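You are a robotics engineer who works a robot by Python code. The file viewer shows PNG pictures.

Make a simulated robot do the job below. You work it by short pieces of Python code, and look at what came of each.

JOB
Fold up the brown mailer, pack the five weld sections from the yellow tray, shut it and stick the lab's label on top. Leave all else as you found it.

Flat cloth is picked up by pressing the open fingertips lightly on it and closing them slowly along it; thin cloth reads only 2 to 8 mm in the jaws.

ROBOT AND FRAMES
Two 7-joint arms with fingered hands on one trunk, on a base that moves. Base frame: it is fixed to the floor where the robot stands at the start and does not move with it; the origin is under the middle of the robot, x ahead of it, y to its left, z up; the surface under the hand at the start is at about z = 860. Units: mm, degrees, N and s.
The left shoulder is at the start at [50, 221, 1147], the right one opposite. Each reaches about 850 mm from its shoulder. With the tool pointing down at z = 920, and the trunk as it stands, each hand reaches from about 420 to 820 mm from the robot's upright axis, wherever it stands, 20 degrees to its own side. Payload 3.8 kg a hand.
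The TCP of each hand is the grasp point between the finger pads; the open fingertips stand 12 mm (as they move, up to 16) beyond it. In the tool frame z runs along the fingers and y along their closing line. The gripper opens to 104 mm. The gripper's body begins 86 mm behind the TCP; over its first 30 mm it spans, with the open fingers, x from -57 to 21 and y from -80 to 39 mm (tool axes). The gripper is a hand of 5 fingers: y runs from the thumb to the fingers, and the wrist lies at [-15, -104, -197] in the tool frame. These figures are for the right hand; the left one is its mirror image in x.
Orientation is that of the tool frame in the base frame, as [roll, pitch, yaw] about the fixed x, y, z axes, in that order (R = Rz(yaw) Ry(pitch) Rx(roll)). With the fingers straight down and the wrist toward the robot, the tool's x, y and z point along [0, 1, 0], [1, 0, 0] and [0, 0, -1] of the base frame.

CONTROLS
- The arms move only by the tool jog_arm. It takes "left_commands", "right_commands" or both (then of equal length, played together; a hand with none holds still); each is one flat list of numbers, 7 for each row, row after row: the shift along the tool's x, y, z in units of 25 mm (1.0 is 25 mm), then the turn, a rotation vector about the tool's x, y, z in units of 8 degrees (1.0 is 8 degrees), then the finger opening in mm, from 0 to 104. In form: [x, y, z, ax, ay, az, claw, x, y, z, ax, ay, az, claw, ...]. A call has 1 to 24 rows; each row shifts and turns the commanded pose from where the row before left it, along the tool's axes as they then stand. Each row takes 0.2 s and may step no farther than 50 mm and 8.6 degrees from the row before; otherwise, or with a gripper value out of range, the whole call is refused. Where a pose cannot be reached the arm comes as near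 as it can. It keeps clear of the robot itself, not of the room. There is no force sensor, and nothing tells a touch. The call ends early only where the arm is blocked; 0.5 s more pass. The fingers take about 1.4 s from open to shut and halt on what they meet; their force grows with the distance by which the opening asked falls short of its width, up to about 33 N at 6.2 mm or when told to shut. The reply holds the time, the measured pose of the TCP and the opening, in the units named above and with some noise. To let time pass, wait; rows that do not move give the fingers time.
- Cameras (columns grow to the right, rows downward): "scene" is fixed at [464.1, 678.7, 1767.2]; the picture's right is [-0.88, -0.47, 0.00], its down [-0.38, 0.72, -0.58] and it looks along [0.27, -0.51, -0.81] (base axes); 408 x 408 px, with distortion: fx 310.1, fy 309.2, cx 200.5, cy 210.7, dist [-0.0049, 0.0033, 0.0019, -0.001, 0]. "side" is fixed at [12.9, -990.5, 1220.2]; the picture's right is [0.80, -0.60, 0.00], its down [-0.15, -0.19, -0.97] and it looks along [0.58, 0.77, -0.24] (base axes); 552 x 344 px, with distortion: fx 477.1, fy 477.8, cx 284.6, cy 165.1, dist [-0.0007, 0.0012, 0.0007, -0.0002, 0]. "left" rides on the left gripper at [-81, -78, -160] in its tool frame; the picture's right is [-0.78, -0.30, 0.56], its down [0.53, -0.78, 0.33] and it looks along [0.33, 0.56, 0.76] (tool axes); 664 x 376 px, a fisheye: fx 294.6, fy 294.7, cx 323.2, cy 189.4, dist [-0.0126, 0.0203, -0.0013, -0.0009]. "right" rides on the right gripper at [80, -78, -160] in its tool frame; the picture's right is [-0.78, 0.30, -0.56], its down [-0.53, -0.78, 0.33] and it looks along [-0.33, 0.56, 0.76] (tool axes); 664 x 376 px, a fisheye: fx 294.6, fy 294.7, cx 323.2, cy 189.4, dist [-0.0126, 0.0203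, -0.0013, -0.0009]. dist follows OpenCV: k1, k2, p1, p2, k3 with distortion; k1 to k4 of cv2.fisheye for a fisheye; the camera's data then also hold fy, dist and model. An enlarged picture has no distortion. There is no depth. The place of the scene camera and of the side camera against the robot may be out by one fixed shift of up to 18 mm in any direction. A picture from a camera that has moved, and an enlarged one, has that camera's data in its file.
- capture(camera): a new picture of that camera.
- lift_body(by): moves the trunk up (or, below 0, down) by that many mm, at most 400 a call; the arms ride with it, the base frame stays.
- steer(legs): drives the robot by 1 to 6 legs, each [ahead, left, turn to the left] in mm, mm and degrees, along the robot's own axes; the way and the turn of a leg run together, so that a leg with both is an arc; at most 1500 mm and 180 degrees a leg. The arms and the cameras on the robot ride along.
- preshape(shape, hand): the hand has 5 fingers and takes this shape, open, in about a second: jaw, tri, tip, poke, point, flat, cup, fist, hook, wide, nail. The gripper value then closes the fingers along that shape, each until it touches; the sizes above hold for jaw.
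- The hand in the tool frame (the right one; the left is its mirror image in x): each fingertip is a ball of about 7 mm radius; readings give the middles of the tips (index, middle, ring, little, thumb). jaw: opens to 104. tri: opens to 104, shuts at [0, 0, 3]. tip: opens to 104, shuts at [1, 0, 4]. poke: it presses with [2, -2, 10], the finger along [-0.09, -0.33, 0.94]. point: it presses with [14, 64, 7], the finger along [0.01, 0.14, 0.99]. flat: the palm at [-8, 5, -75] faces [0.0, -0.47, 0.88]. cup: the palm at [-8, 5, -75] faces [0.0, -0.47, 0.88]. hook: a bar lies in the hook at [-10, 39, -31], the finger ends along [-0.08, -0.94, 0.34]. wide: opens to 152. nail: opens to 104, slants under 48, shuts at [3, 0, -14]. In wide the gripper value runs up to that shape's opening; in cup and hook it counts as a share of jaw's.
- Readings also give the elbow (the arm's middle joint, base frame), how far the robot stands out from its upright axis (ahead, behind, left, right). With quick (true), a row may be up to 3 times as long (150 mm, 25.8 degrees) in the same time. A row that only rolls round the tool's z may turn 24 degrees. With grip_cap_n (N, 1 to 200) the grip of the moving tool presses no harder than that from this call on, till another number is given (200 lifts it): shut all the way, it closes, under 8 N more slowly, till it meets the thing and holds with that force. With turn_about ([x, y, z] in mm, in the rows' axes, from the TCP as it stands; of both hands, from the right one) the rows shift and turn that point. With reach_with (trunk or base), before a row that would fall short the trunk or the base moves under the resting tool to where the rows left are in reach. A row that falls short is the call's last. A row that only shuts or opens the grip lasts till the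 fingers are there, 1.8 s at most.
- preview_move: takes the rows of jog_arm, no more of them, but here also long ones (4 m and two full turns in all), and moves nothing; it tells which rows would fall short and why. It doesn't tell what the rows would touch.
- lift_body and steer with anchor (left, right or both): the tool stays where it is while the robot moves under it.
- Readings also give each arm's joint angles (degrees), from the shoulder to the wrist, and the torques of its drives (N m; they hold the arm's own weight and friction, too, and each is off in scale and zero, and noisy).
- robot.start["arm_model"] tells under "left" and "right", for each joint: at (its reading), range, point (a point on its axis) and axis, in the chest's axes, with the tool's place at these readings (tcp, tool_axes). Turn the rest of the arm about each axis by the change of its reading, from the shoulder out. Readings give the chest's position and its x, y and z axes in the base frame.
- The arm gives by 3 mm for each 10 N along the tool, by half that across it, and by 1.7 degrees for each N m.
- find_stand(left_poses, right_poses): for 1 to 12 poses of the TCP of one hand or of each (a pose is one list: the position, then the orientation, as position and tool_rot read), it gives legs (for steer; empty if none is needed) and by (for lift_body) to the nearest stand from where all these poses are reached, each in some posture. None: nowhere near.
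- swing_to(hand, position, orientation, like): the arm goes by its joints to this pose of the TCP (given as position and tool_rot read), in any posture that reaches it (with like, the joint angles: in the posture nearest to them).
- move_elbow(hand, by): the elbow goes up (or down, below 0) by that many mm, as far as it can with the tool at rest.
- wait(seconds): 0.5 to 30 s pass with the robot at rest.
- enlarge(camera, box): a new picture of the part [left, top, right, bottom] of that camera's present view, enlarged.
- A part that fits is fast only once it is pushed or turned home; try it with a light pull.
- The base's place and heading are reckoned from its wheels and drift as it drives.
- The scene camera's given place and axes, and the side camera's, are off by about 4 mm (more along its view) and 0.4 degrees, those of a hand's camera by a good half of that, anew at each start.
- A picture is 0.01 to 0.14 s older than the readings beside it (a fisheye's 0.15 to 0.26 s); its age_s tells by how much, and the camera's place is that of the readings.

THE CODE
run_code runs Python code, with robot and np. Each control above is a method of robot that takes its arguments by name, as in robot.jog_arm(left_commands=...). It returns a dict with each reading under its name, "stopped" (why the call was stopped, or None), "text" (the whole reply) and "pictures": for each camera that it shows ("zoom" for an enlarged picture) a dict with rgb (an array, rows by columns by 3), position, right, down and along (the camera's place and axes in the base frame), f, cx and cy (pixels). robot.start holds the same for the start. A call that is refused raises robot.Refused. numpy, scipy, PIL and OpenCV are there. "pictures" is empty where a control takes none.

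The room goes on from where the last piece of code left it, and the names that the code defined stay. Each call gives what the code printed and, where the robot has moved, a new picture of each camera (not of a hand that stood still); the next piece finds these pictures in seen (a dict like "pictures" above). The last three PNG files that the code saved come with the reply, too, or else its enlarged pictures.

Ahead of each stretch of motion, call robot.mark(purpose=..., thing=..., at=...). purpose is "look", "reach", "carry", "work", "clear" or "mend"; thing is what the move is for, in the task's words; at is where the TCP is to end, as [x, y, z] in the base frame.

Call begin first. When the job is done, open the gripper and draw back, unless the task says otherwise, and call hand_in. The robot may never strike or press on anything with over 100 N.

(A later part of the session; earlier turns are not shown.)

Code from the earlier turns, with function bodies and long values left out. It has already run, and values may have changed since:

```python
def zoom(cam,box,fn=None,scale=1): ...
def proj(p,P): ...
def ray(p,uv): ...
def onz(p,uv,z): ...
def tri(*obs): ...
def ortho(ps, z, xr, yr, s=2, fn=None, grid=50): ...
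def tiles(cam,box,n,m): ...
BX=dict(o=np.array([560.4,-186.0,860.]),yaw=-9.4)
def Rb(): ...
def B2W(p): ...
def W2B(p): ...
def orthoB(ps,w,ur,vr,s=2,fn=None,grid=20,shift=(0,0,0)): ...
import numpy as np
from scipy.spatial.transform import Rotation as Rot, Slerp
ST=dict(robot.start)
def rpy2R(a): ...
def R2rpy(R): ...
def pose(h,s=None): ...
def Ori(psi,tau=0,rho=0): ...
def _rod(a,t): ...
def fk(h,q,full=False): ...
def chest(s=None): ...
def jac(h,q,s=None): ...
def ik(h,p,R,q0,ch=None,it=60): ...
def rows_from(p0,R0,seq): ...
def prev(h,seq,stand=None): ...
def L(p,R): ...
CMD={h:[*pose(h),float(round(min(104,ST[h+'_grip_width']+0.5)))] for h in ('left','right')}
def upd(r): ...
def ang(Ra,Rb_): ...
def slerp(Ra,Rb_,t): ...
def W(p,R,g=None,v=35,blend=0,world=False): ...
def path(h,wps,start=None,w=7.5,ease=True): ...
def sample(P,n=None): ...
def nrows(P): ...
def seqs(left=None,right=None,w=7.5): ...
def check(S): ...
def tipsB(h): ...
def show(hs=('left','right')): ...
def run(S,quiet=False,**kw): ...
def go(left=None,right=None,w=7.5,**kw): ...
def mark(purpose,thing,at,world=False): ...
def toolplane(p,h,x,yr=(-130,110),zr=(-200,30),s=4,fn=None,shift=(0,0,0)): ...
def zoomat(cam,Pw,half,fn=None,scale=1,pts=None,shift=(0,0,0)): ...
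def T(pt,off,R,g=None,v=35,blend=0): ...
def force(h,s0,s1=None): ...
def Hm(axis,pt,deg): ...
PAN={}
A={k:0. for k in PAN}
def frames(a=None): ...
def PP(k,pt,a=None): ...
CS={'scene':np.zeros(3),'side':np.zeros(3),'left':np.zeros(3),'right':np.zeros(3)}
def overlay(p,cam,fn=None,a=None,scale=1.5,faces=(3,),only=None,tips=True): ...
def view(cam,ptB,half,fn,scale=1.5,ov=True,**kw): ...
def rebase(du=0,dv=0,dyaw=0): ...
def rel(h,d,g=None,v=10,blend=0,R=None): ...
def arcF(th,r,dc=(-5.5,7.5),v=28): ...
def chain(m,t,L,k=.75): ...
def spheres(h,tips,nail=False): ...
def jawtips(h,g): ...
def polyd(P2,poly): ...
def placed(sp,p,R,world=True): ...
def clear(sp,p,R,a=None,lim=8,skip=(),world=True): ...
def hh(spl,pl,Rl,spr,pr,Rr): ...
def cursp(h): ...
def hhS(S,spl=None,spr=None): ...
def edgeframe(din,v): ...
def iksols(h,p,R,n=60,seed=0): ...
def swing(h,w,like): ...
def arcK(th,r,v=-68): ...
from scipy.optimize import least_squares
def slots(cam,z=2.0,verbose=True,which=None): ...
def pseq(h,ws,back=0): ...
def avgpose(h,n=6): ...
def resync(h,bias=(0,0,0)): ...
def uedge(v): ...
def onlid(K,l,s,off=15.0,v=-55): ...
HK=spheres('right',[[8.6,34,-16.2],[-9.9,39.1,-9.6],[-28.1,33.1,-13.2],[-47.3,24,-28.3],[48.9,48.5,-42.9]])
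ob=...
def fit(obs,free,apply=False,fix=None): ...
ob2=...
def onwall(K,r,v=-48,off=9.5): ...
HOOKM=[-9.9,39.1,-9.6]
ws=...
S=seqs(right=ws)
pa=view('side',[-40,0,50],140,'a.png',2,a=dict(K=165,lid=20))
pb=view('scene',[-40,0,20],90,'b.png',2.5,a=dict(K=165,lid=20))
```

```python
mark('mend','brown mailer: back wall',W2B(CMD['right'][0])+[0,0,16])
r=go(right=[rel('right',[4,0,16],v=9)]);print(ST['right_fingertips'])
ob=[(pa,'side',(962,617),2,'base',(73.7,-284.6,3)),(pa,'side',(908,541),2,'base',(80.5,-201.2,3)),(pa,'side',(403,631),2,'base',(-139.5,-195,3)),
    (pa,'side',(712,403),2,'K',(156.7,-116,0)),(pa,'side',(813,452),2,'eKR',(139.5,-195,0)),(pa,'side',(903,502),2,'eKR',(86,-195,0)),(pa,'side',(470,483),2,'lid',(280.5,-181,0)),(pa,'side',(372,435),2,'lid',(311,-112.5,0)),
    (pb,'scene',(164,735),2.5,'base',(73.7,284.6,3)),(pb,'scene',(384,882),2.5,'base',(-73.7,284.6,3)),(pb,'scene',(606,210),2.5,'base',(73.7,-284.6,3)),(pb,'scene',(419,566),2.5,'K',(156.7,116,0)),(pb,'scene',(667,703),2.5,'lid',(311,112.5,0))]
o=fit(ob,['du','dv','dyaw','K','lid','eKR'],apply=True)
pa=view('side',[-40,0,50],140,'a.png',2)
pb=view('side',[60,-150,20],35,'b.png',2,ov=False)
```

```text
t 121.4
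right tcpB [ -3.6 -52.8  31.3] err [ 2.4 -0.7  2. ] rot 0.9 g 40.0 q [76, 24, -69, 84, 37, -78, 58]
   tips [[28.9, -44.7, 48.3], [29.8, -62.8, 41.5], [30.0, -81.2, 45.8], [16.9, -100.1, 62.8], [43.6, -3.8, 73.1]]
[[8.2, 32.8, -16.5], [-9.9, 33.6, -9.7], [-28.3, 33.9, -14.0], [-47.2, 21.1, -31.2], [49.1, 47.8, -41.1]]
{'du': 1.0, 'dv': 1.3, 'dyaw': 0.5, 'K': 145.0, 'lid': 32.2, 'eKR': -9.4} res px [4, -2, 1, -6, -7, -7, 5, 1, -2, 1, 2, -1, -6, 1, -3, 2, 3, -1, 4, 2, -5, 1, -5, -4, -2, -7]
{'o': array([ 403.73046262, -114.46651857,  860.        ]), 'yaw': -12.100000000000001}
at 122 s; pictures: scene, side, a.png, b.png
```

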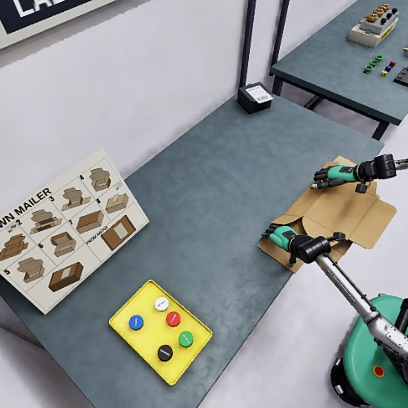

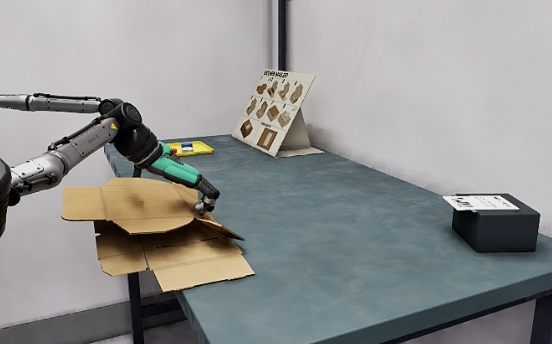

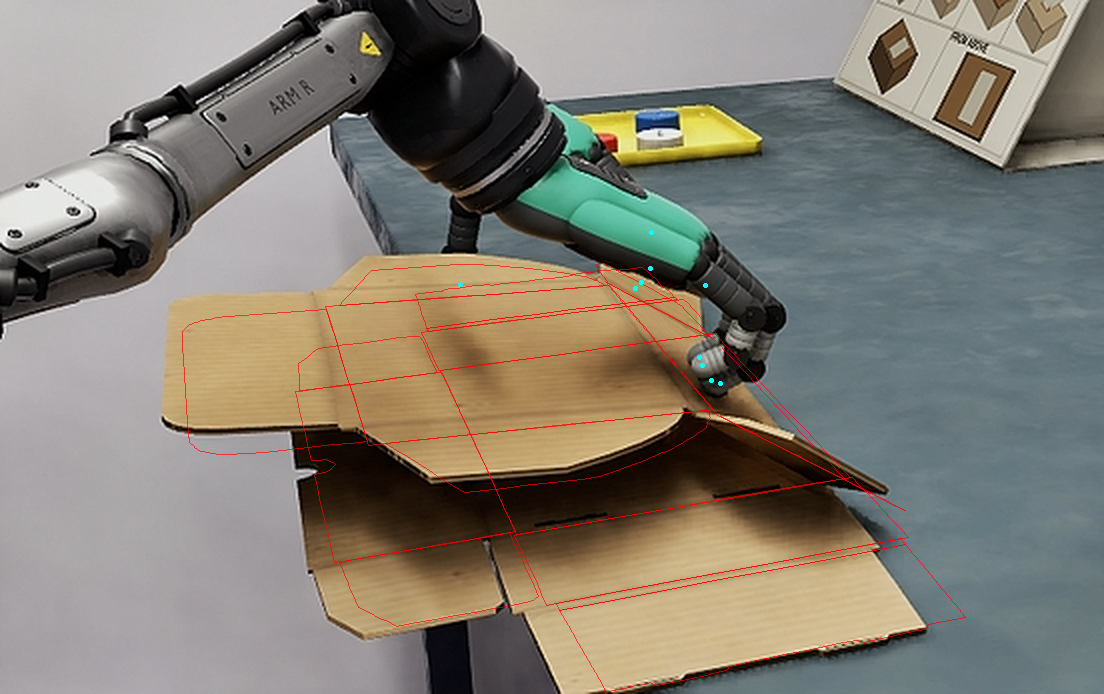

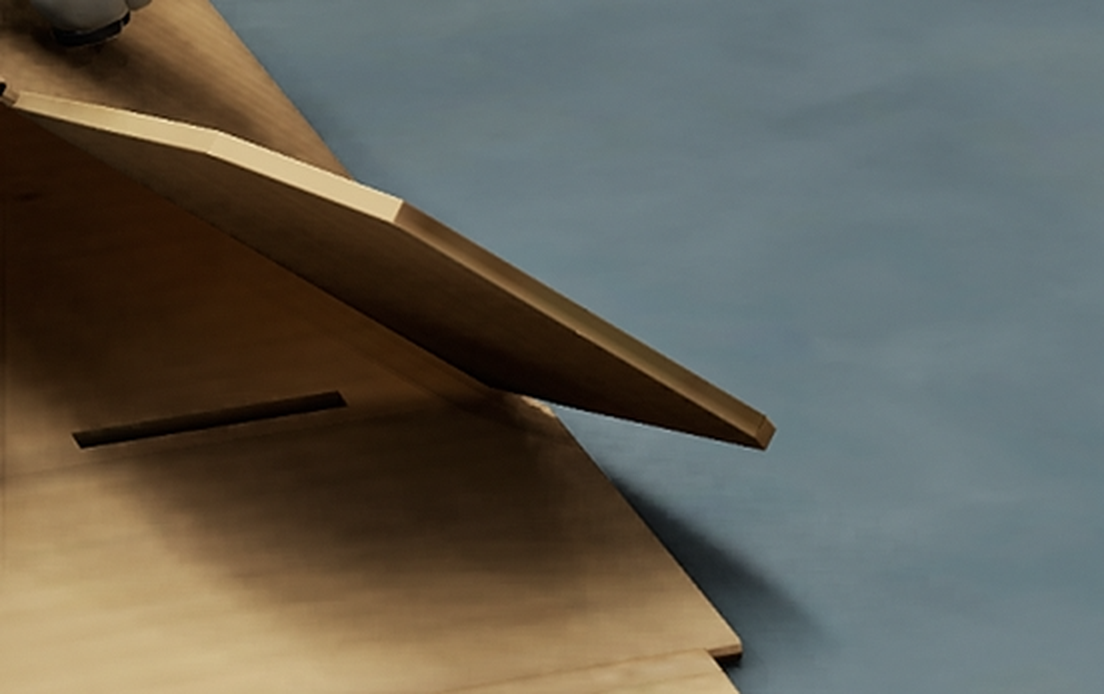

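```python
pb=view('scene',[-40,0,20],90,'b.png',2.5)
ob=[(pa,'side',(925,629),2,'base',(73.7,-284.6,3)),(pa,'side',(877,547),2,'base',(80.5,-201.2,3)),(pa,'side',(362,634),2,'base',(-139.5,-195,3)),(pa,'side',(571,519),2,'base',(-42,-116.9,2)),(pa,'side',(746,491),2,'base',(42,-116.9,2)),
    (pa,'side',(687,410),2,'K',(156.7,-116,0)),(pa,'side',(795,434),2,'eKR',(139.5,-195,0)),(pa,'side',(886,489),2,'eKR',(86,-195,0)),(pa,'side',(432,480),2,'lid',(280.5,-181,0)),(pa,'side',(338,427),2,'lid',(311,-112.5,0)),(pa,'side',(313,292),2,'lid',(311,112.5,0)),(pa,'side',(365,256),2,'lid',(280.5,181,0))]
o=fit(ob,['du','dv','dyaw','K','lid','eKR'])
```

```text
{'du': -9.5, 'dv': -0.5, 'dyaw': -1.6, 'K': 144.1, 'lid': 31.4, 'eKR': -18.4} res px [3, -1, 2, -1, -5, -4, -2, 2, 1, 2, 5, -1, -2, 2, 2, -2, -4, -2, 1, 1, 0, -1, -1, 2]
at 124 s; pictures: b.png
```

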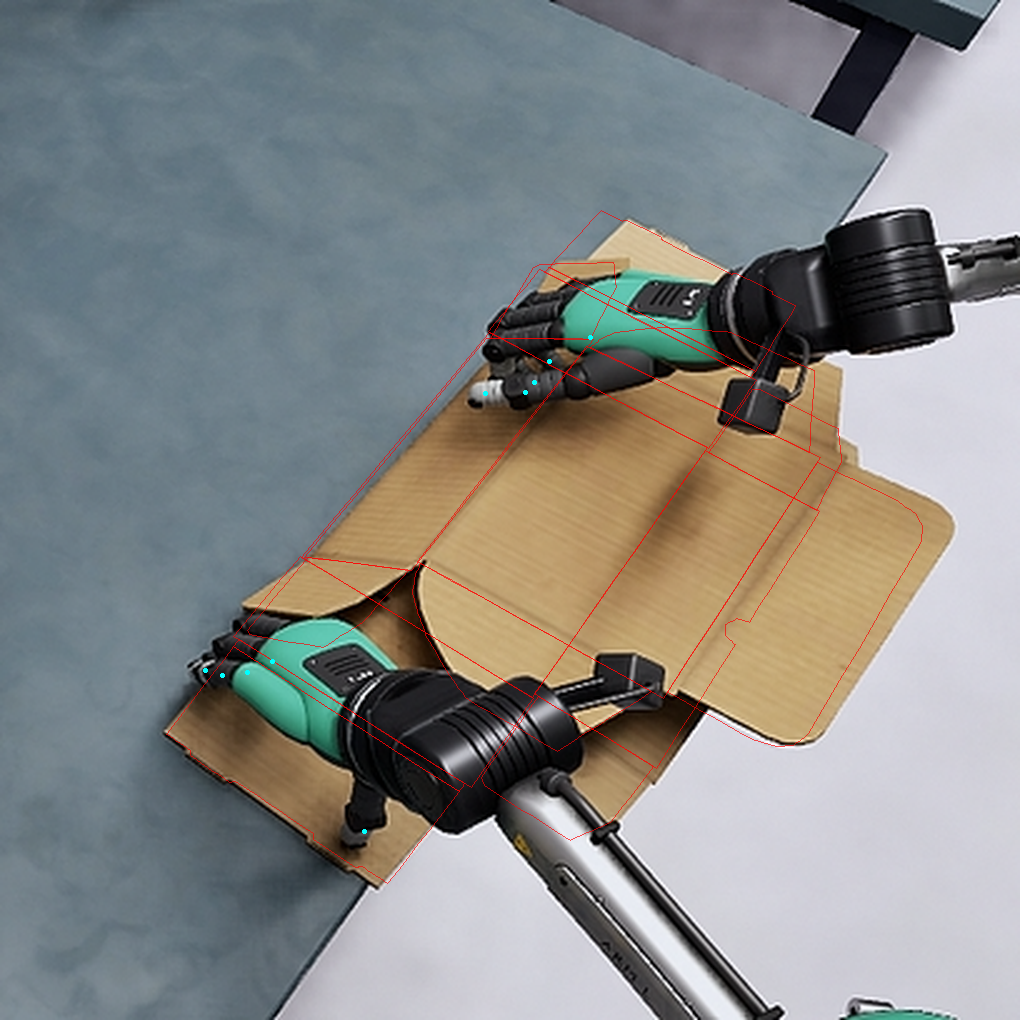

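```python
o=fit(ob,['du','dv','dyaw','K','lid','eKR'],apply=True)
cur=W2B(CMD['right'][0]+CMD['right'][1]@HOOKM);print(cur,tipsB('right')[1])
for K in(135,125,120,115,110):
    w=T(onwall(K,56,-62),HOOKM,Ori(2,0));print(K,clear(HK,w['p'],w['R'],a=dict(K=K,lid=31,tuck=1),lim=10))
def settle(sp,p,R,K0=77,l0=30):
    "quasi-static: lid pushed by the hand's body"
    for K in np.arange(K0,146,1.):
        a=dict(K=K,lid=l0+0.42*(K-K0),tuck=1+.05*(K-K0));F=frames(a);X=placed(sp,p,R);bad=None
        for k in('K','lid','tuck','dR'):
            Q=(X-F[k][:3,3])@F[k][:3,:3];ins=polyd(Q[:,:2],PAN[k][3])<sp[0][:,3]*.5;pen=(Q[:,2]+sp[0][:,3])[ins]
            if len(pen) and pen.max()>0: bad=(k,np.array(sp[1])[ins][np.argmax(pen)])
        if bad is None: return K,last if K>K0 else None
        last=bad
for pt,t in[((55,-62,60),0),((55,-62,80),0),((55,-62,110),3),((55,-62,140),6),((55,-62,170),9),((55,-62,200),12),((55,-62,230),15),((55,-62,260),15),((55,-62,290),15)]:
    w=T(pt,HOOKM,Ori(2,t));print(pt,settle(HK,w['p'],w['R']))
```

```text
{'du': -9.5, 'dv': -0.5, 'dyaw': -1.6, 'K': 144.1, 'lid': 31.4, 'eKR': -18.4} res px [3, -1, 2, -1, -5, -4, -2, 2, 1, 2, 5, -1, -2, 2, 2, -2, -4, -2, 1, 1, 0, -1, -1, 2]
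{'o': array([ 394.33671259, -112.96403384,  860.        ]), 'yaw': -13.700000000000001}
[ 42.7126838  -61.90855166  38.90387255] [ 39.50381343 -62.77621187  41.5265692 ]
135 {'K:idx3': 1.6, 'K:mid3': 1.0, 'K:ring3': -0.2, 'K:lit3': 4.6, 'lid:idx3': 8.9, 'lid:ring3': 10.0, 'lid:lit3': 4.7}
125 {'K:idx3': 0.1, 'K:mid3': 1.0, 'K:ring3': -1.3, 'K:lit3': 0.7, 'lid:idx3': 8.1, 'lid:ring3': 9.7, 'lid:lit3': 0.7, 'dR:lit3': 8.4}
120 {'K:idx3': -0.7, 'K:mid3': 1.0, 'K:ring3': -1.8, 'K:lit3': -1.3, 'lid:idx3': 7.8, 'lid:ring3': 9.6, 'lid:lit3': -1.3, 'dR:lit3': 7.3}
115 {'K:idx3': -1.4, 'K:mid3': 1.0, 'K:ring3': -2.3, 'K:lit3': -3.2, 'lid:idx3': 7.6, 'lid:ring3': 9.7, 'lid:lit3': -3.3, 'lid:th1': 9.8, 'dR:lit3': 6.5}
110 {'K:idx3': -2.1, 'K:mid3': 1.0, 'K:ring3': -2.8, 'K:lit3': -5.2, 'lid:idx3': 7.4, 'lid:ring3': 9.7, 'lid:lit3': -5.3, 'lid:th1': 0.2, 'lid:th2': 8.0, 'lid:wrist': -2.4, 'tuck:wrist': 1.6, 'dR:lit3': 6.0}
(55, -62, 60) (np.float64(123.0), ('K', np.str_('ring3')))
(55, -62, 80) (np.float64(113.0), ('lid', np.str_('mid3')))
(55, -62, 110) (np.float64(99.0), ('tuck', np.str_('wrist')))
(55, -62, 140) (np.float64(97.0), ('tuck', np.str_('wrist')))
(55, -62, 170) (np.float64(92.0), ('tuck', np.str_('th1')))
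(55, -62, 200) (np.float64(90.0), ('tuck', np.str_('th1')))
(55, -62, 230) (np.float64(86.0), ('tuck', np.str_('th1')))
(55, -62, 260) (np.float64(79.0), ('tuck', np.str_('lit3')))
(55, -62, 290) (np.float64(77.0), None)
at 124 s; pictures: none, as the robot has not moved
```

```python
mark('clear','brown mailer: back wall',[20,-52,310])
r=go(left=[rel('left',[0,0,-1.5],v=3)],quiet=True)
S=seqs(right=[T(onwall(134,56,-62),HOOKM,Ori(2,0),104,v=9),T([57,-62,63],HOOKM,Ori(2,0),104,v=11,blend=5),T([58,-62,120],HOOKM,Ori(2,4),104,v=20,blend=20),T([62,-62,320],HOOKM,Ori(2,14),104,v=32)])
check(S);r=run(S);show(['left'])
for cam in('left','right','side','scene'): slots(cam)
pa=view('side',[40,0,150],170,'a.png',2,a=dict(K=77,lid=30,tuck=1,eKR=0))
pb=view('scene',[0,0,60],90,'b.png',2.5,a=dict(K=77,lid=30,tuck=1,eKR=0))
```

```text
right 13 rows: every row is in reach
t 127.9
right tcpB [ 26.2 -51.4 300.2] err [ 0.1  2.  -1. ] rot 0.4 g 39.7 q [98, 20, -60, 82, 42, -89, 50]
   tips [[53.6, -42.1, 324.3], [60.0, -59.9, 319.2], [53.9, -78.5, 323.2], [40.7, -98.1, 335.6], [60.4, -0.9, 351.8]]
left tcpB [  6.6 242.   13.1] err [ 2.4 -1.6  7.6] rot 0.4 g 94.8 q [82, 49, -80, 75, 85, -48, -8]
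   tips [[56.2, 209.3, 11.5], [64.3, 224.6, 10.9], [72.2, 239.4, 14.7], [77.4, 255.2, 34.6], [-44.7, 267.3, 11.2]]
left {(42, 116.9): (np.float64(0.3), np.float64(1.2)), (-42, 116.9): (np.float64(-0.1), np.float64(1.6))}
right {(-42, 116.9): (np.float64(1.7), np.float64(0.9))}
side {(42, 116.9): (np.float64(1.1), np.float64(0.8)), (-42, 116.9): (np.float64(1.4), np.float64(1.4)), (42, -116.9): (np.float64(0.4), np.float64(1.0)), (-42, -116.9): (np.float64(1.3), np.float64(0.9))}
scene {(42, 116.9): (np.float64(2.3), np.float64(1.3)), (-42, 116.9): (np.float64(2.0), np.float64(2.4)), (-42, -116.9): (np.float64(0.4), np.float64(0.0))}
at 129 s; pictures: scene, right, side, a.png, b.png
```

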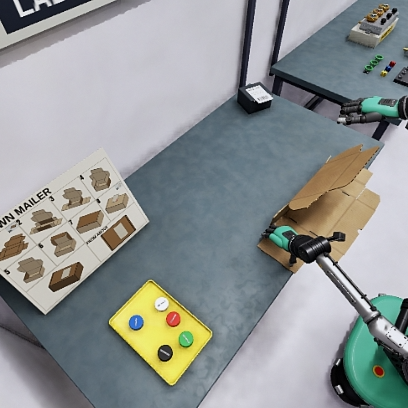

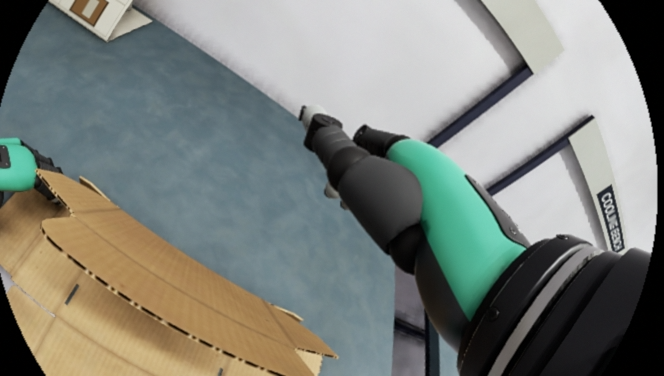

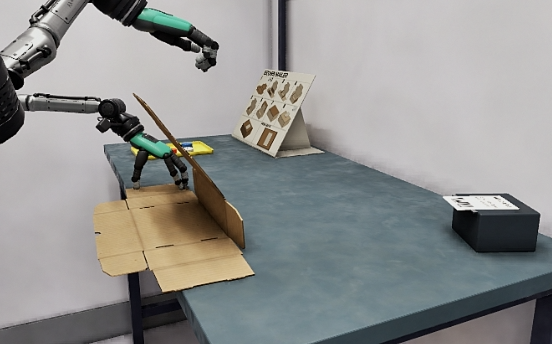

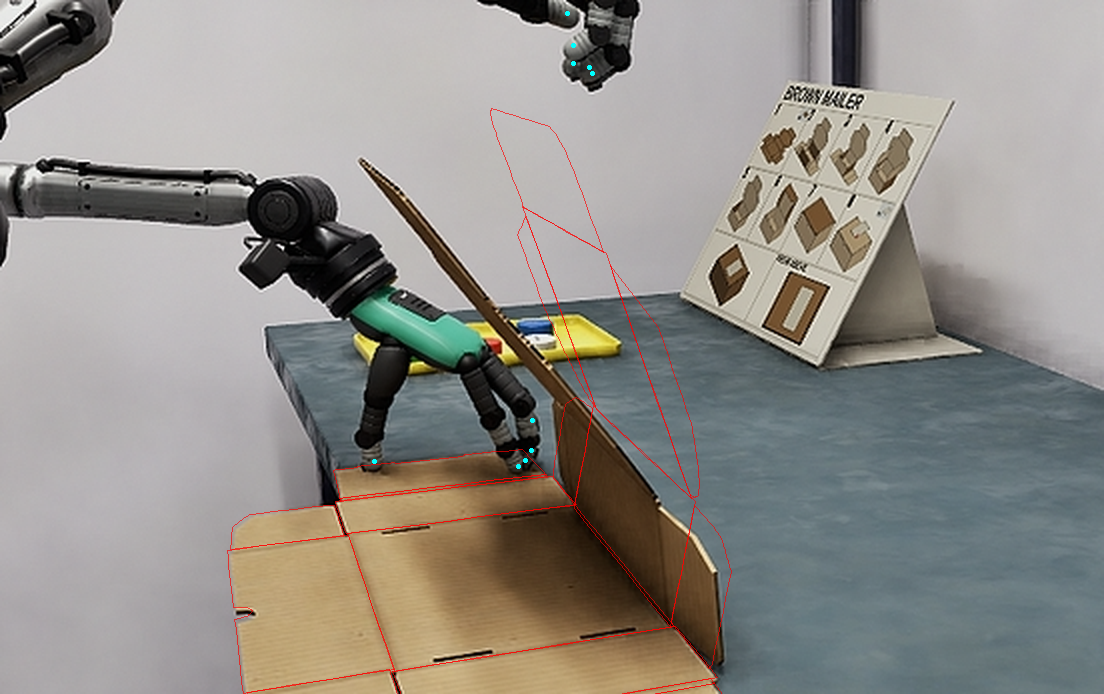

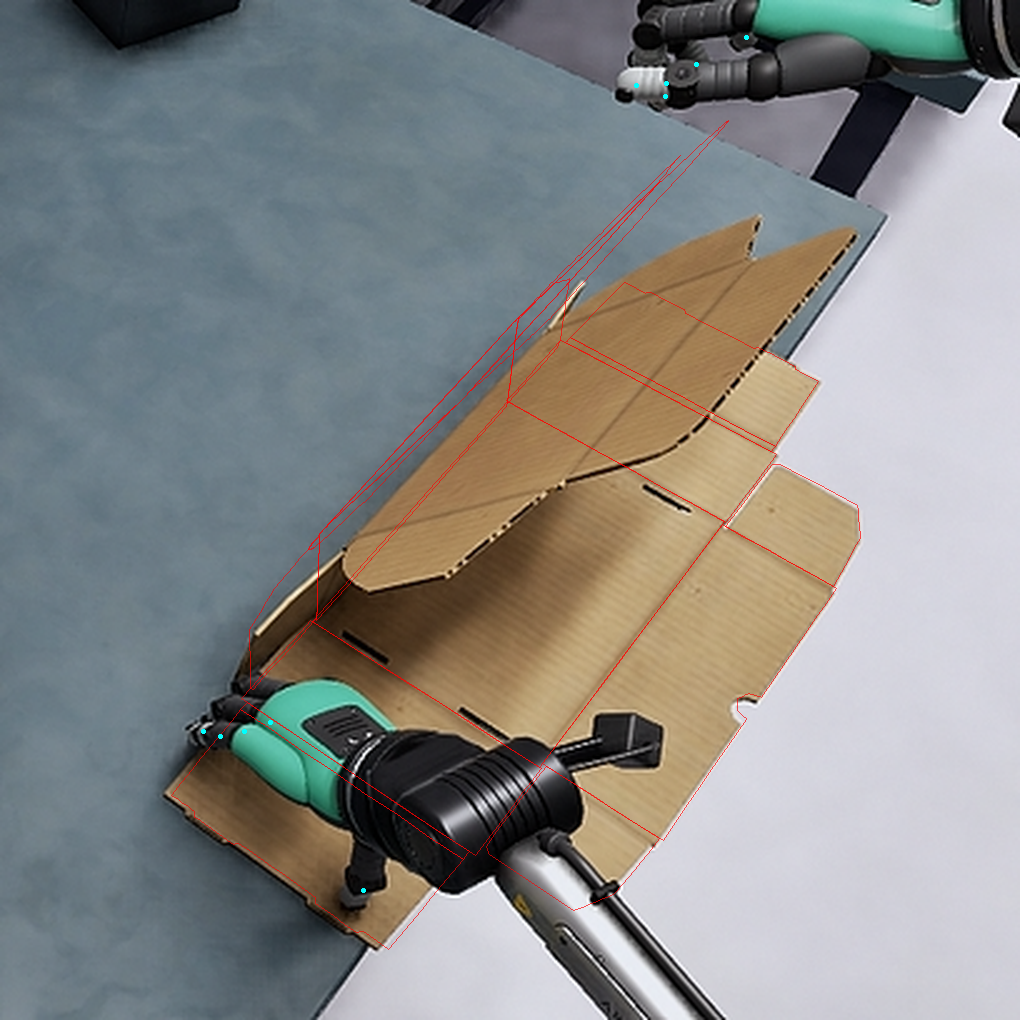

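```python
rebase(1,1.2,0)
ob=[(pa,'side',(660,509),2,'K',(156.7,-120.5,3)),(pa,'side',(714,573),2,'eKR',(139.5,-195,3)),(pa,'side',(719,664),2,'eKR',(86,-195,3)),(pa,'side',(361,160),2,'tuck',(382.5,85,1.5)),
    (pb,'scene',(343,551),2.5,'K',(156.7,120.5,1.5)),(pb,'scene',(256,636),2.5,'eKL',(139.5,195,1.5)),(pb,'scene',(447,576),2.5,'lid',(280.5,181,1.5)),(pb,'scene',(369,591),2.5,'lid',(224.5,181,1.5)),(pb,'scene',(565,483),2.5,'lid',(311,110,1.5)),(pb,'scene',(759,216),2.5,'lid',(280.5,-181,1.5)),(pb,'scene',(752,260),2.5,'lid',(311,-110,1.5)),(pb,'scene',(855,235),2.5,'tuck',(381,-92,1.5)),(pb,'scene',(584,283),2.5,'eKR',(139.5,-195,1.5))]
A.update(K=93,lid=32,tuck=0,eKR=0)
o=fit(ob,['K','lid','tuck','eKR','eKL'],apply=True)
pa=view('side',[70,-140,40],45,'a.png',2)
print(W2B([*ST['robot x, y, heading'][:2],860]),ST['robot x, y, heading'][2]-BX['yaw'],[round(uedge(v),1) for v in(-285,0,285)])
```

```text
{'o': array([ 395.59246748, -112.03501304,  860.        ]), 'yaw': -13.700000000000001}
{'K': 93.4, 'lid': 32.1, 'tuck': 0.7, 'eKR': -4.2, 'eKL': -6.9} res px [0, -6, -2, -2, 0, -2, -1, 0, 4, -1, 2, -2, 2, 0, 4, 3, -2, 1, -4, 0, -4, 1, -4, 2, -2, 2]
[-625.47478078  -35.09989742    0.        ] 3.3000000000000007 [np.float64(-48.3), np.float64(-58.2), np.float64(-68.2)]
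at 131 s; pictures: a.png
```

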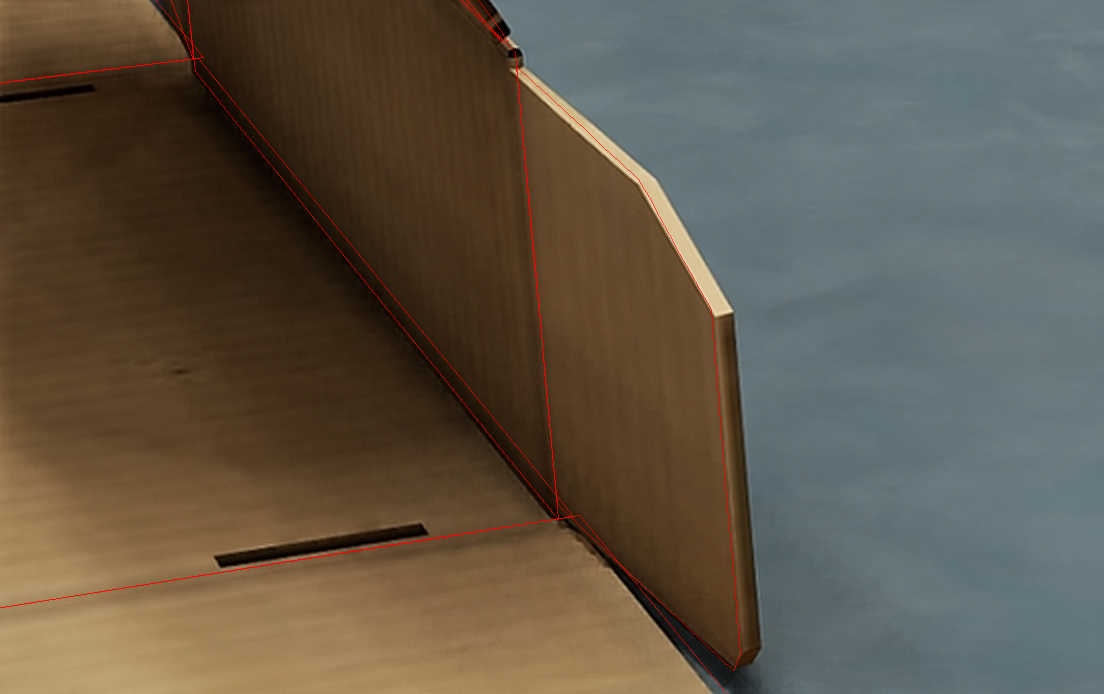

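```python
def jt(h,g,i): return jawtips(h,g)[i]
def earpt(name,a,r,hh_,off=8.5,wall=None):
    "point off the ear's outer face; a ear angle, r from its crease, hh_ up the wall"
    s=1 if name[-1]=='L' else -1;k=1 if name[1]=='K' else -1
    aa={name:a};
    if wall is not None: aa[name[1]]=wall
    return PP(name,[k*(79.5+hh_),s*(120.5+r),1.5-off],aa)
G=45;spj=spheres('right',jawtips('right',G));IDX=jt('right',G,0)
for a,t,ps in((-12,20,45),(0,20,45),(30,20,45),(60,20,45),(90,22,45),(110,24,48),(125,26,50)):
    w=T(earpt('eKR',a,60,42,wall=90),IDX,Ori(ps,t));print(a,clear(spj,w['p'],w['R'],a=dict(eKR=max(a,-4),K=91),lim=8))
for rho in(-45,-55):
  for g in(45,4):
    w=W([18,-120.5,42],Ori(90,0,rho));print(rho,g,clear(spheres('right',jawtips('right',g)),w['p'],w['R'],a=dict(eKR=90,K=90),lim=10))
ws=[W([-20,-230,260],Ori(30,18)),T([100,-182,120],IDX,Ori(45,20)),T(earpt('eKR',-12,60,42,wall=90),IDX,Ori(45,20)),T(earpt('eKR',60,60,42,wall=90),IDX,Ori(45,20)),T(earpt('eKR',125,60,42,wall=90),IDX,Ori(50,26)),W([-30,-125,100],Ori(90,0,-50)),W([18,-120.5,42],Ori(90,0,-50))]
print(pseq('right',ws))
```

```text
-12 {}
0 {'eKR:idx2': 0.2, 'eKR:idx3': 0.7}
30 {'eKR:idx2': -0.7, 'eKR:idx3': 0.1}
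60 {'eKR:idx2': -2.0, 'eKR:idx3': -2.0}
90 {'eKR:idx2': -3.4, 'eKR:idx3': -3.4}
110 {'eKR:idx2': -3.4, 'eKR:idx3': -3.4, 'eKR:mid2': 3.3, 'eKR:mid3': 3.3, 'dR:lit1': 6.1, 'dR:lit2': 6.1, 'dR:palm': 7.8}
125 {'eKR:idx2': -2.9, 'eKR:idx3': -2.9, 'eKR:mid2': -1.1, 'eKR:mid3': -1.1, 'eKR:ring2': 2.1, 'eKR:ring3': 2.1, 'oR:th3': 7.6, 'dR:lit1': 1.7, 'dR:lit2': 1.7, 'dR:palm': 3.8}
-45 45 {}
-45 4 {'eKR:idx3': 0.5, 'eKR:mid3': 0.5, 'eKR:ring3': 1.5, 'eKR:lit3': 5.1, 'eKR:th2': 7.3, 'eKR:th3': 1.0}
-55 45 {}
-55 4 {'eKR:idx3': 0.5, 'eKR:mid3': 0.5, 'eKR:ring3': 1.5, 'eKR:lit3': 7.2, 'eKR:th2': 7.4, 'eKR:th3': 1.0}
every row is in reach
at 133 s; pictures: scene, side
```

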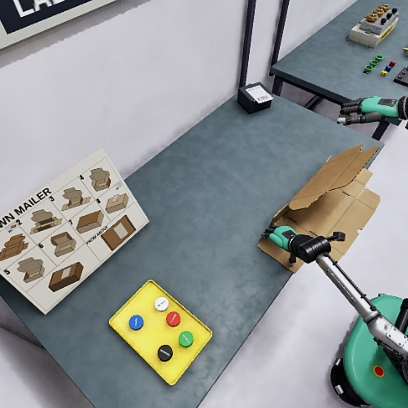

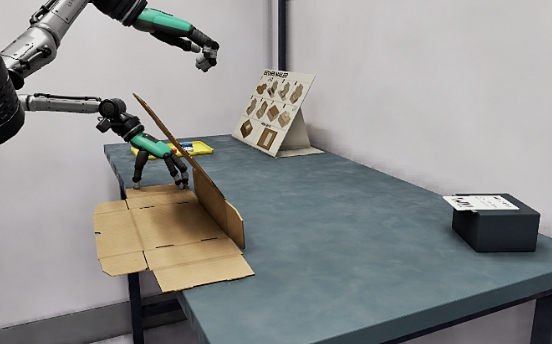

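```python
def sweep(h,s,sp=None,a=None,lim=8,skip=(),nail=False):
    out={}
    for i,(p,R,g) in enumerate(s):
        spx=sp or spheres(h,jawtips(h,g))
        for k,v in clear(spx,p,R,a=a,lim=lim,skip=skip).items():
            if v<out.get(k,(99,))[0]: out[k]=(v,i)
    return out
w0=T(earpt('eKR',-14,60,42,wall=92),IDX,Ori(45,20),45,v=16)
mark('reach','brown mailer: right rear ear',W2B(w0['p']))
r=upd(robot.preshape(shape='jaw',hand='right'))
S=seqs(right=[W([50,-215,280],Ori(25,17),70,v=42,blend=70),T([100,-185,110],IDX,Ori(45,20),45,v=36,blend=20),w0])
check(S);print(sweep('right',S['right'],lim=15))
```

```text
right 14 rows: every row is in reach
{'eKR:idx3': (11.1, 13), 'eKR:idx2': (11.7, 13), 'eKR:idx1': (14.7, 13), 'iR:th3': (14.2, 13)}
at 134 s; pictures: scene, right, side
```

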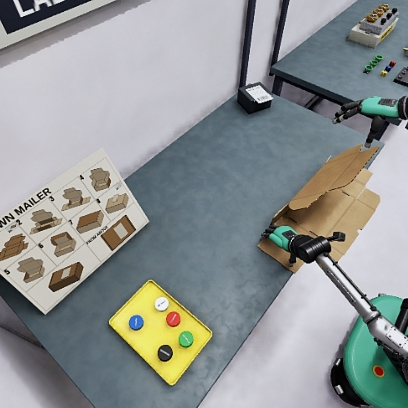

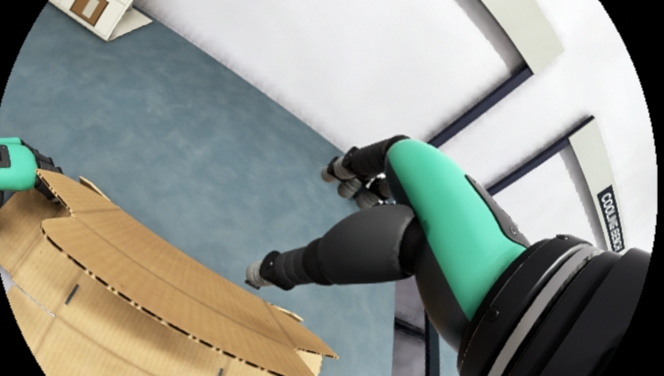

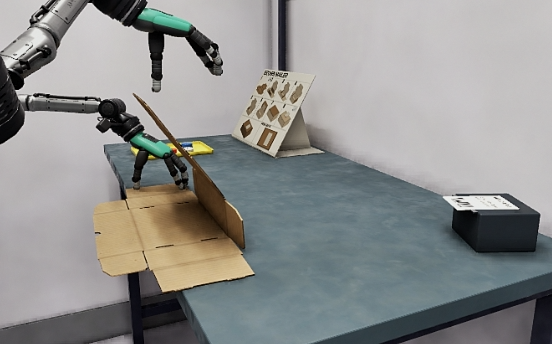

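```python
r=run(S)
mark('work','brown mailer: right rear ear',W2B(T(earpt('eKR',25,60,42,wall=92),IDX,Ori(45,20))['p']))
r=go(right=[T(earpt('eKR',a,60,42,wall=92),IDX,Ori(45,20),45,v=7) for a in(0,12,25)]);print(ST['right_fingertips'])
pa=view('side',[50,-140,50],60,'a.png',2,a=dict(eKR=25))
overlay(robot.capture(camera='right')['pictures']['right'],'right','b.png',scale=1.6,a=dict(eKR=25))
```

```text
t 139.6
right tcpB [  86.7 -201.5   38. ] err [ 2.1 -0.1  0.5] rot 0.2 g 45.9 q [64, 37, -44, 64, 88, -48, -39]
   tips [[103.4, -176.4, 44.8], [115.4, -188.9, 44.2], [126.0, -201.0, 47.8], [135.5, -213.6, 60.3], [65.9, -221.1, 24.8]]
t 141.4
right tcpB [  46.1 -202.2   35.5] err [ 1.9  1.  -0.6] rot 0.2 g 45.8 q [58, 46, -46, 78, 87, -44, -31]
   tips [[62.9, -177.2, 42.3], [74.9, -189.6, 41.7], [85.5, -201.9, 45.3], [94.9, -214.4, 57.8], [25.3, -221.8, 22.3]]
[[5.9, 30.1, 3.8], [-11.4, 29.6, 4.2], [-27.5, 29.8, 0.4], [-43.0, 32.1, -12.2], [0.8, -31.4, 2.6]]
at 142 s; pictures: scene, right, side, a.png, b.png
```

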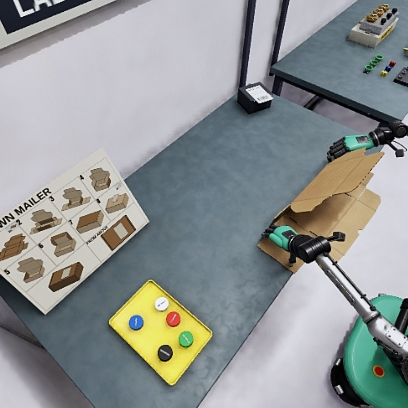

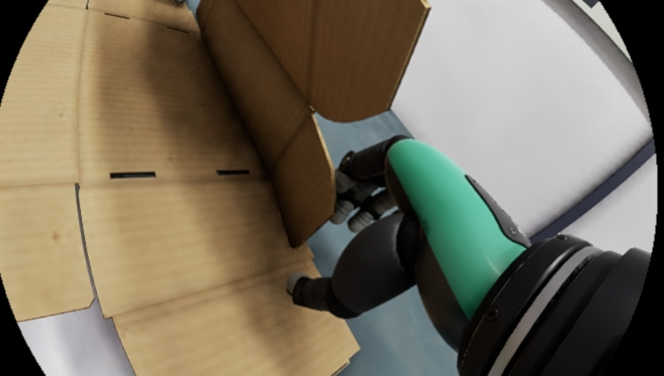

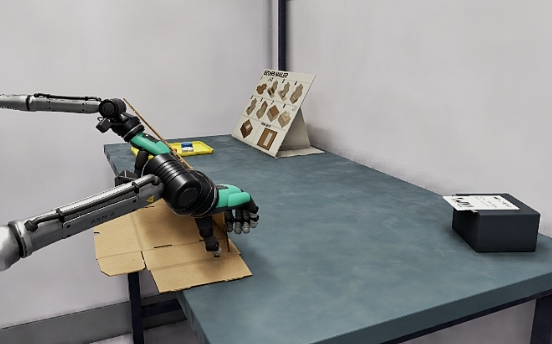

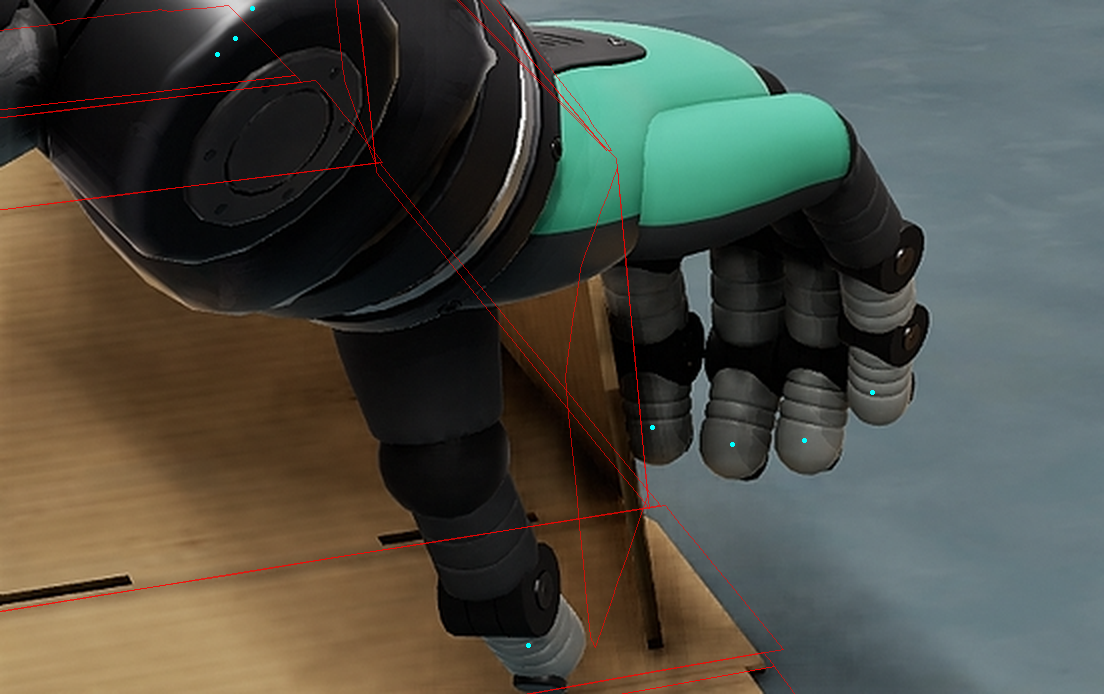

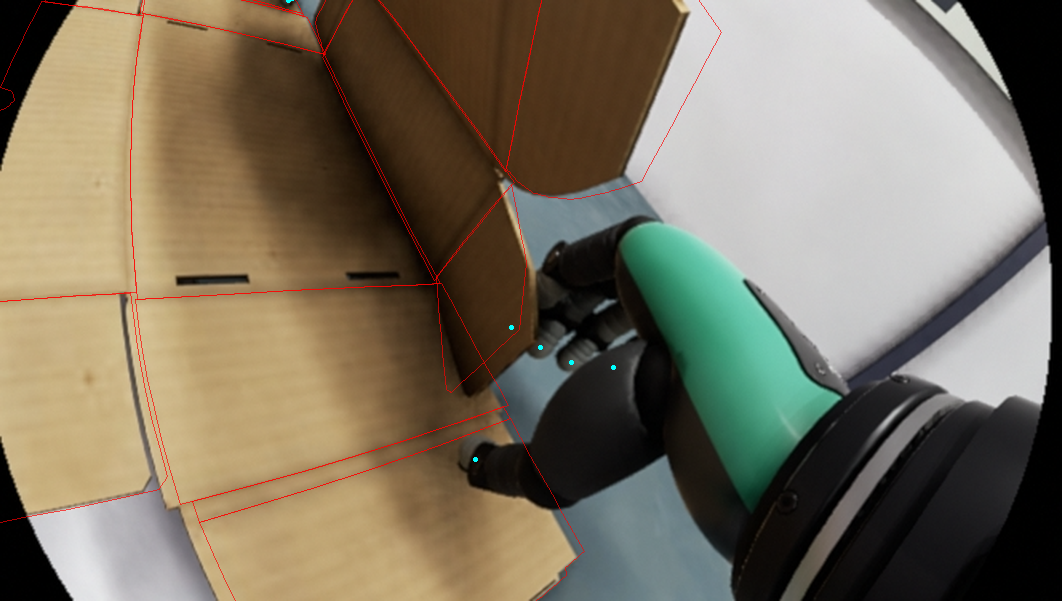

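```python
rebase(-1.5,0,-0.4)
ws=[T(earpt('eKR',a,57,42,wall=91),IDX,Ori(ps,t),45,v=12) for a,t,ps in((40,20,45),(55,20,45),(70,21,45),(85,22,45),(100,23,46),(113,24,48),(125,26,50))]
mark('work','brown mailer: right rear ear',W2B(ws[-1]['p']))
r=go(right=ws)
for cam in('left','right','side','scene'): slots(cam)
pa=view('side',[30,-100,50],80,'a.png',2,a=dict(eKR=125,K=91))
overlay(robot.capture(camera='right')['pictures']['right'],'right','b.png',scale=1.6,a=dict(eKR=125,K=91))
overlay(robot.capture(camera='left')['pictures']['left'],'left','c.png',scale=1.6,a=dict(eKR=125,K=91))
```

```text
{'o': array([ 394.1351438 , -111.67975582,  860.        ]), 'yaw': -14.100000000000001}
t 144.6
right tcpB [  14.2 -121.9   33.8] err [ 0.4 -1.8  0.9] rot 0.5 g 45.8 q [54, 44, -48, 88, 84, -36, -27]
   tips [[28.0, -96.1, 43.8], [41.1, -107.4, 43.2], [52.5, -118.8, 46.6], [62.2, -131.5, 58.9], [-3.7, -142.2, 17.5]]
left {}
right {}
side {}
scene {}
at 147 s; pictures: scene, right, side, a.png, b.png, c.png
```

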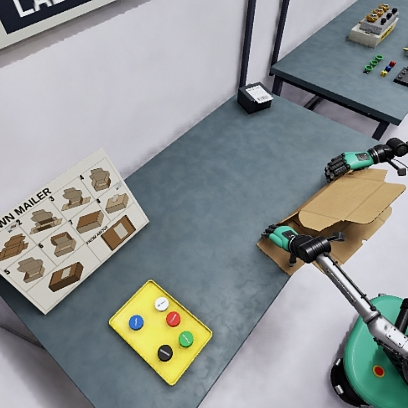

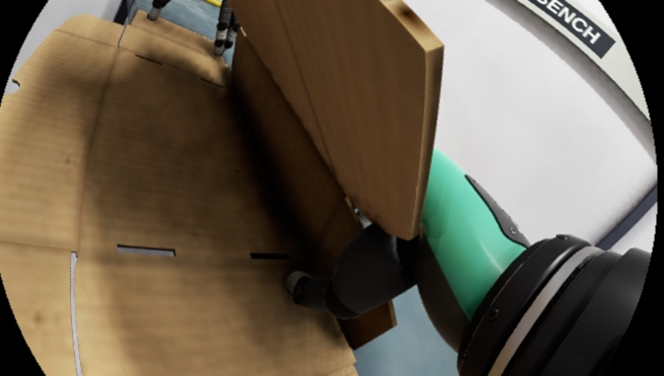

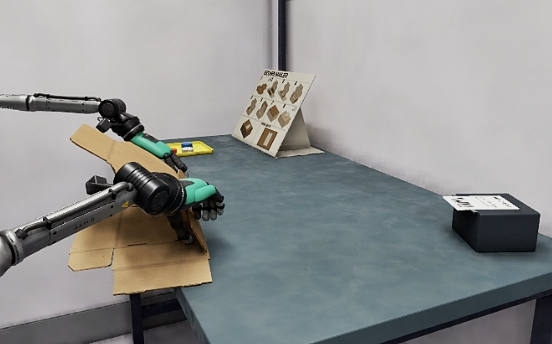

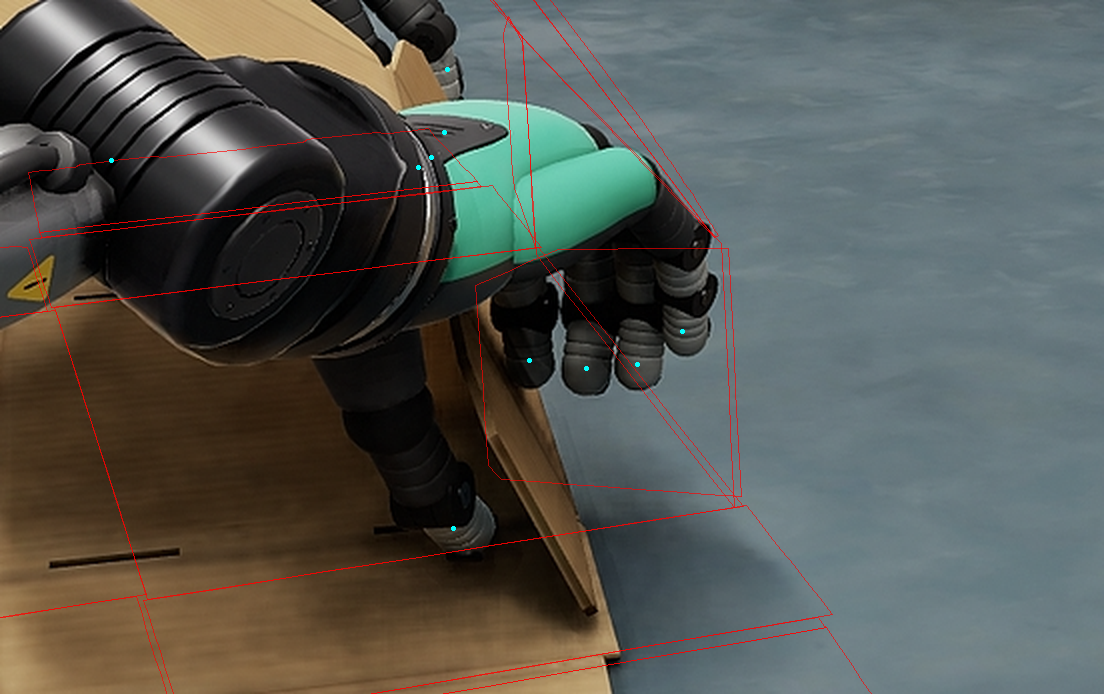

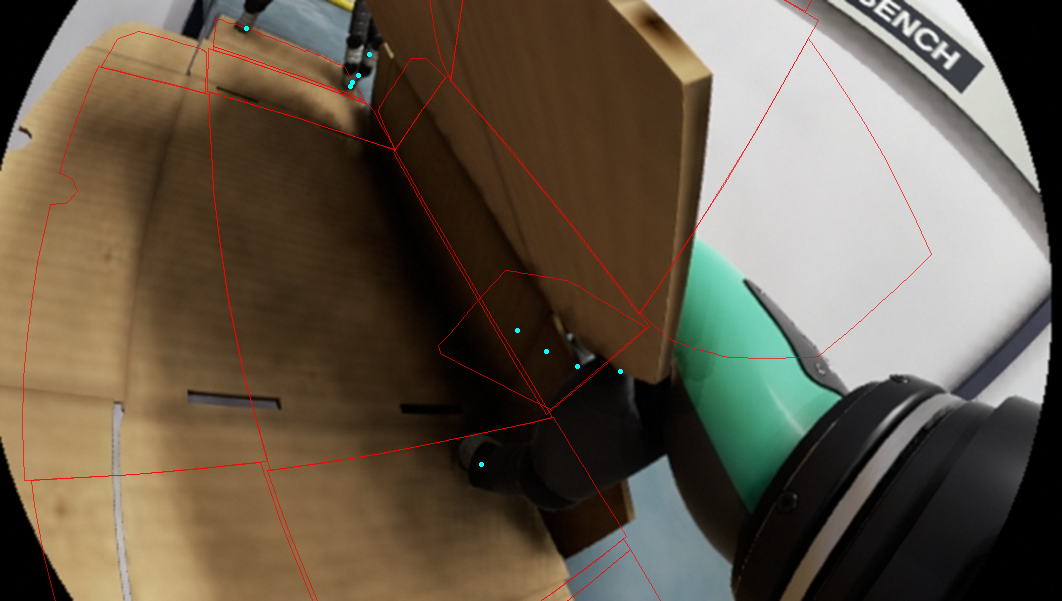

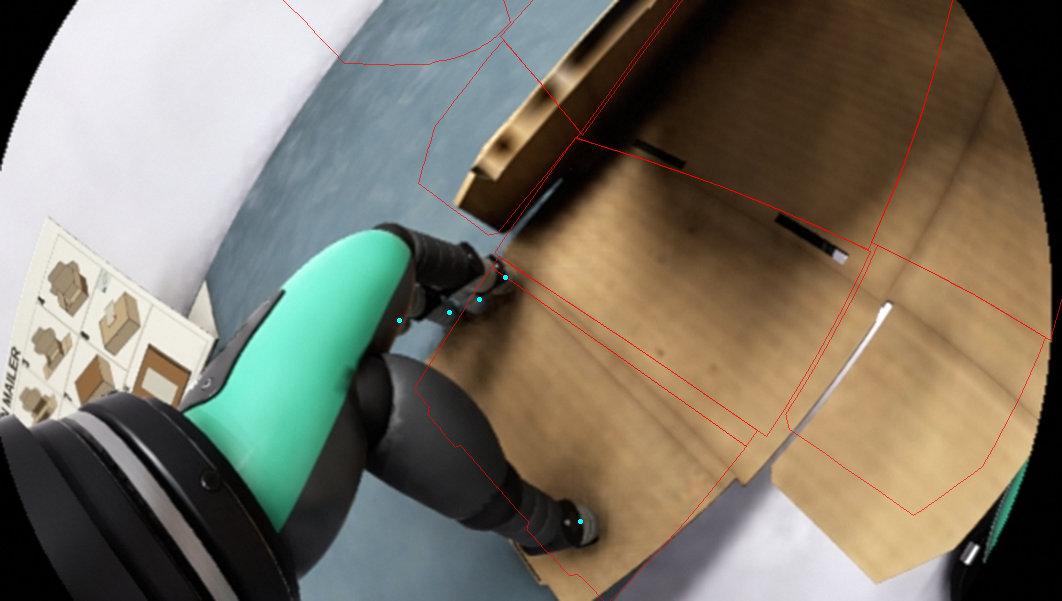

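```python
pa=view('side',[-60,-60,80],150,'a.png',2,ov=False)
pb=view('scene',[-40,0,40],90,'b.png',2.5,ov=False)
pr_=robot.capture(camera='right')['pictures']['right'];pl_=robot.capture(camera='left')['pictures']['left']
ob=[(pr_,'right',(234,401),1.6,'base',(-42,-116.9,2)),(pl_,'left',(660,154),1.6,'base',(42,116.9,2)),(pl_,'left',(812,238),1.6,'base',(-42,116.9,2)),(pl_,'left',(877,582),1.6,'base',(-139.5,195,3))]
o=fit(ob,['du','dv','dyaw'],apply=True);print(tipsB('left').round(0),tipsB('right').round(0),[round(uedge(v),1) for v in(-285,-124,0,124,285)])
overlay(pa,'side','c.png',scale=2,a=dict(K=115,lid=33,eKR=0))
```

```text
{'du': -29.8, 'dv': 9.0, 'dyaw': -7.4} res px [1, 13, -1, 3, -3, 3, -3, 6]
{'o': array([367.42549285, -95.69118033, 860.        ]), 'yaw': -21.5}
[[ 59. 208.  11.]
 [ 65. 225.   9.]
 [ 71. 240.  14.]
 [ 74. 256.  34.]
 [-49. 253.   9.]] [[  71.  -97.   44.]
 [  85. -106.   43.]
 [  98. -116.   47.]
 [ 109. -127.   59.]
 [  45. -147.   18.]] [np.float64(21.5), np.float64(-6.3), np.float64(-27.7), np.float64(-49.1), np.float64(-76.9)]
at 150 s; pictures: a.png, b.png, c.png
```

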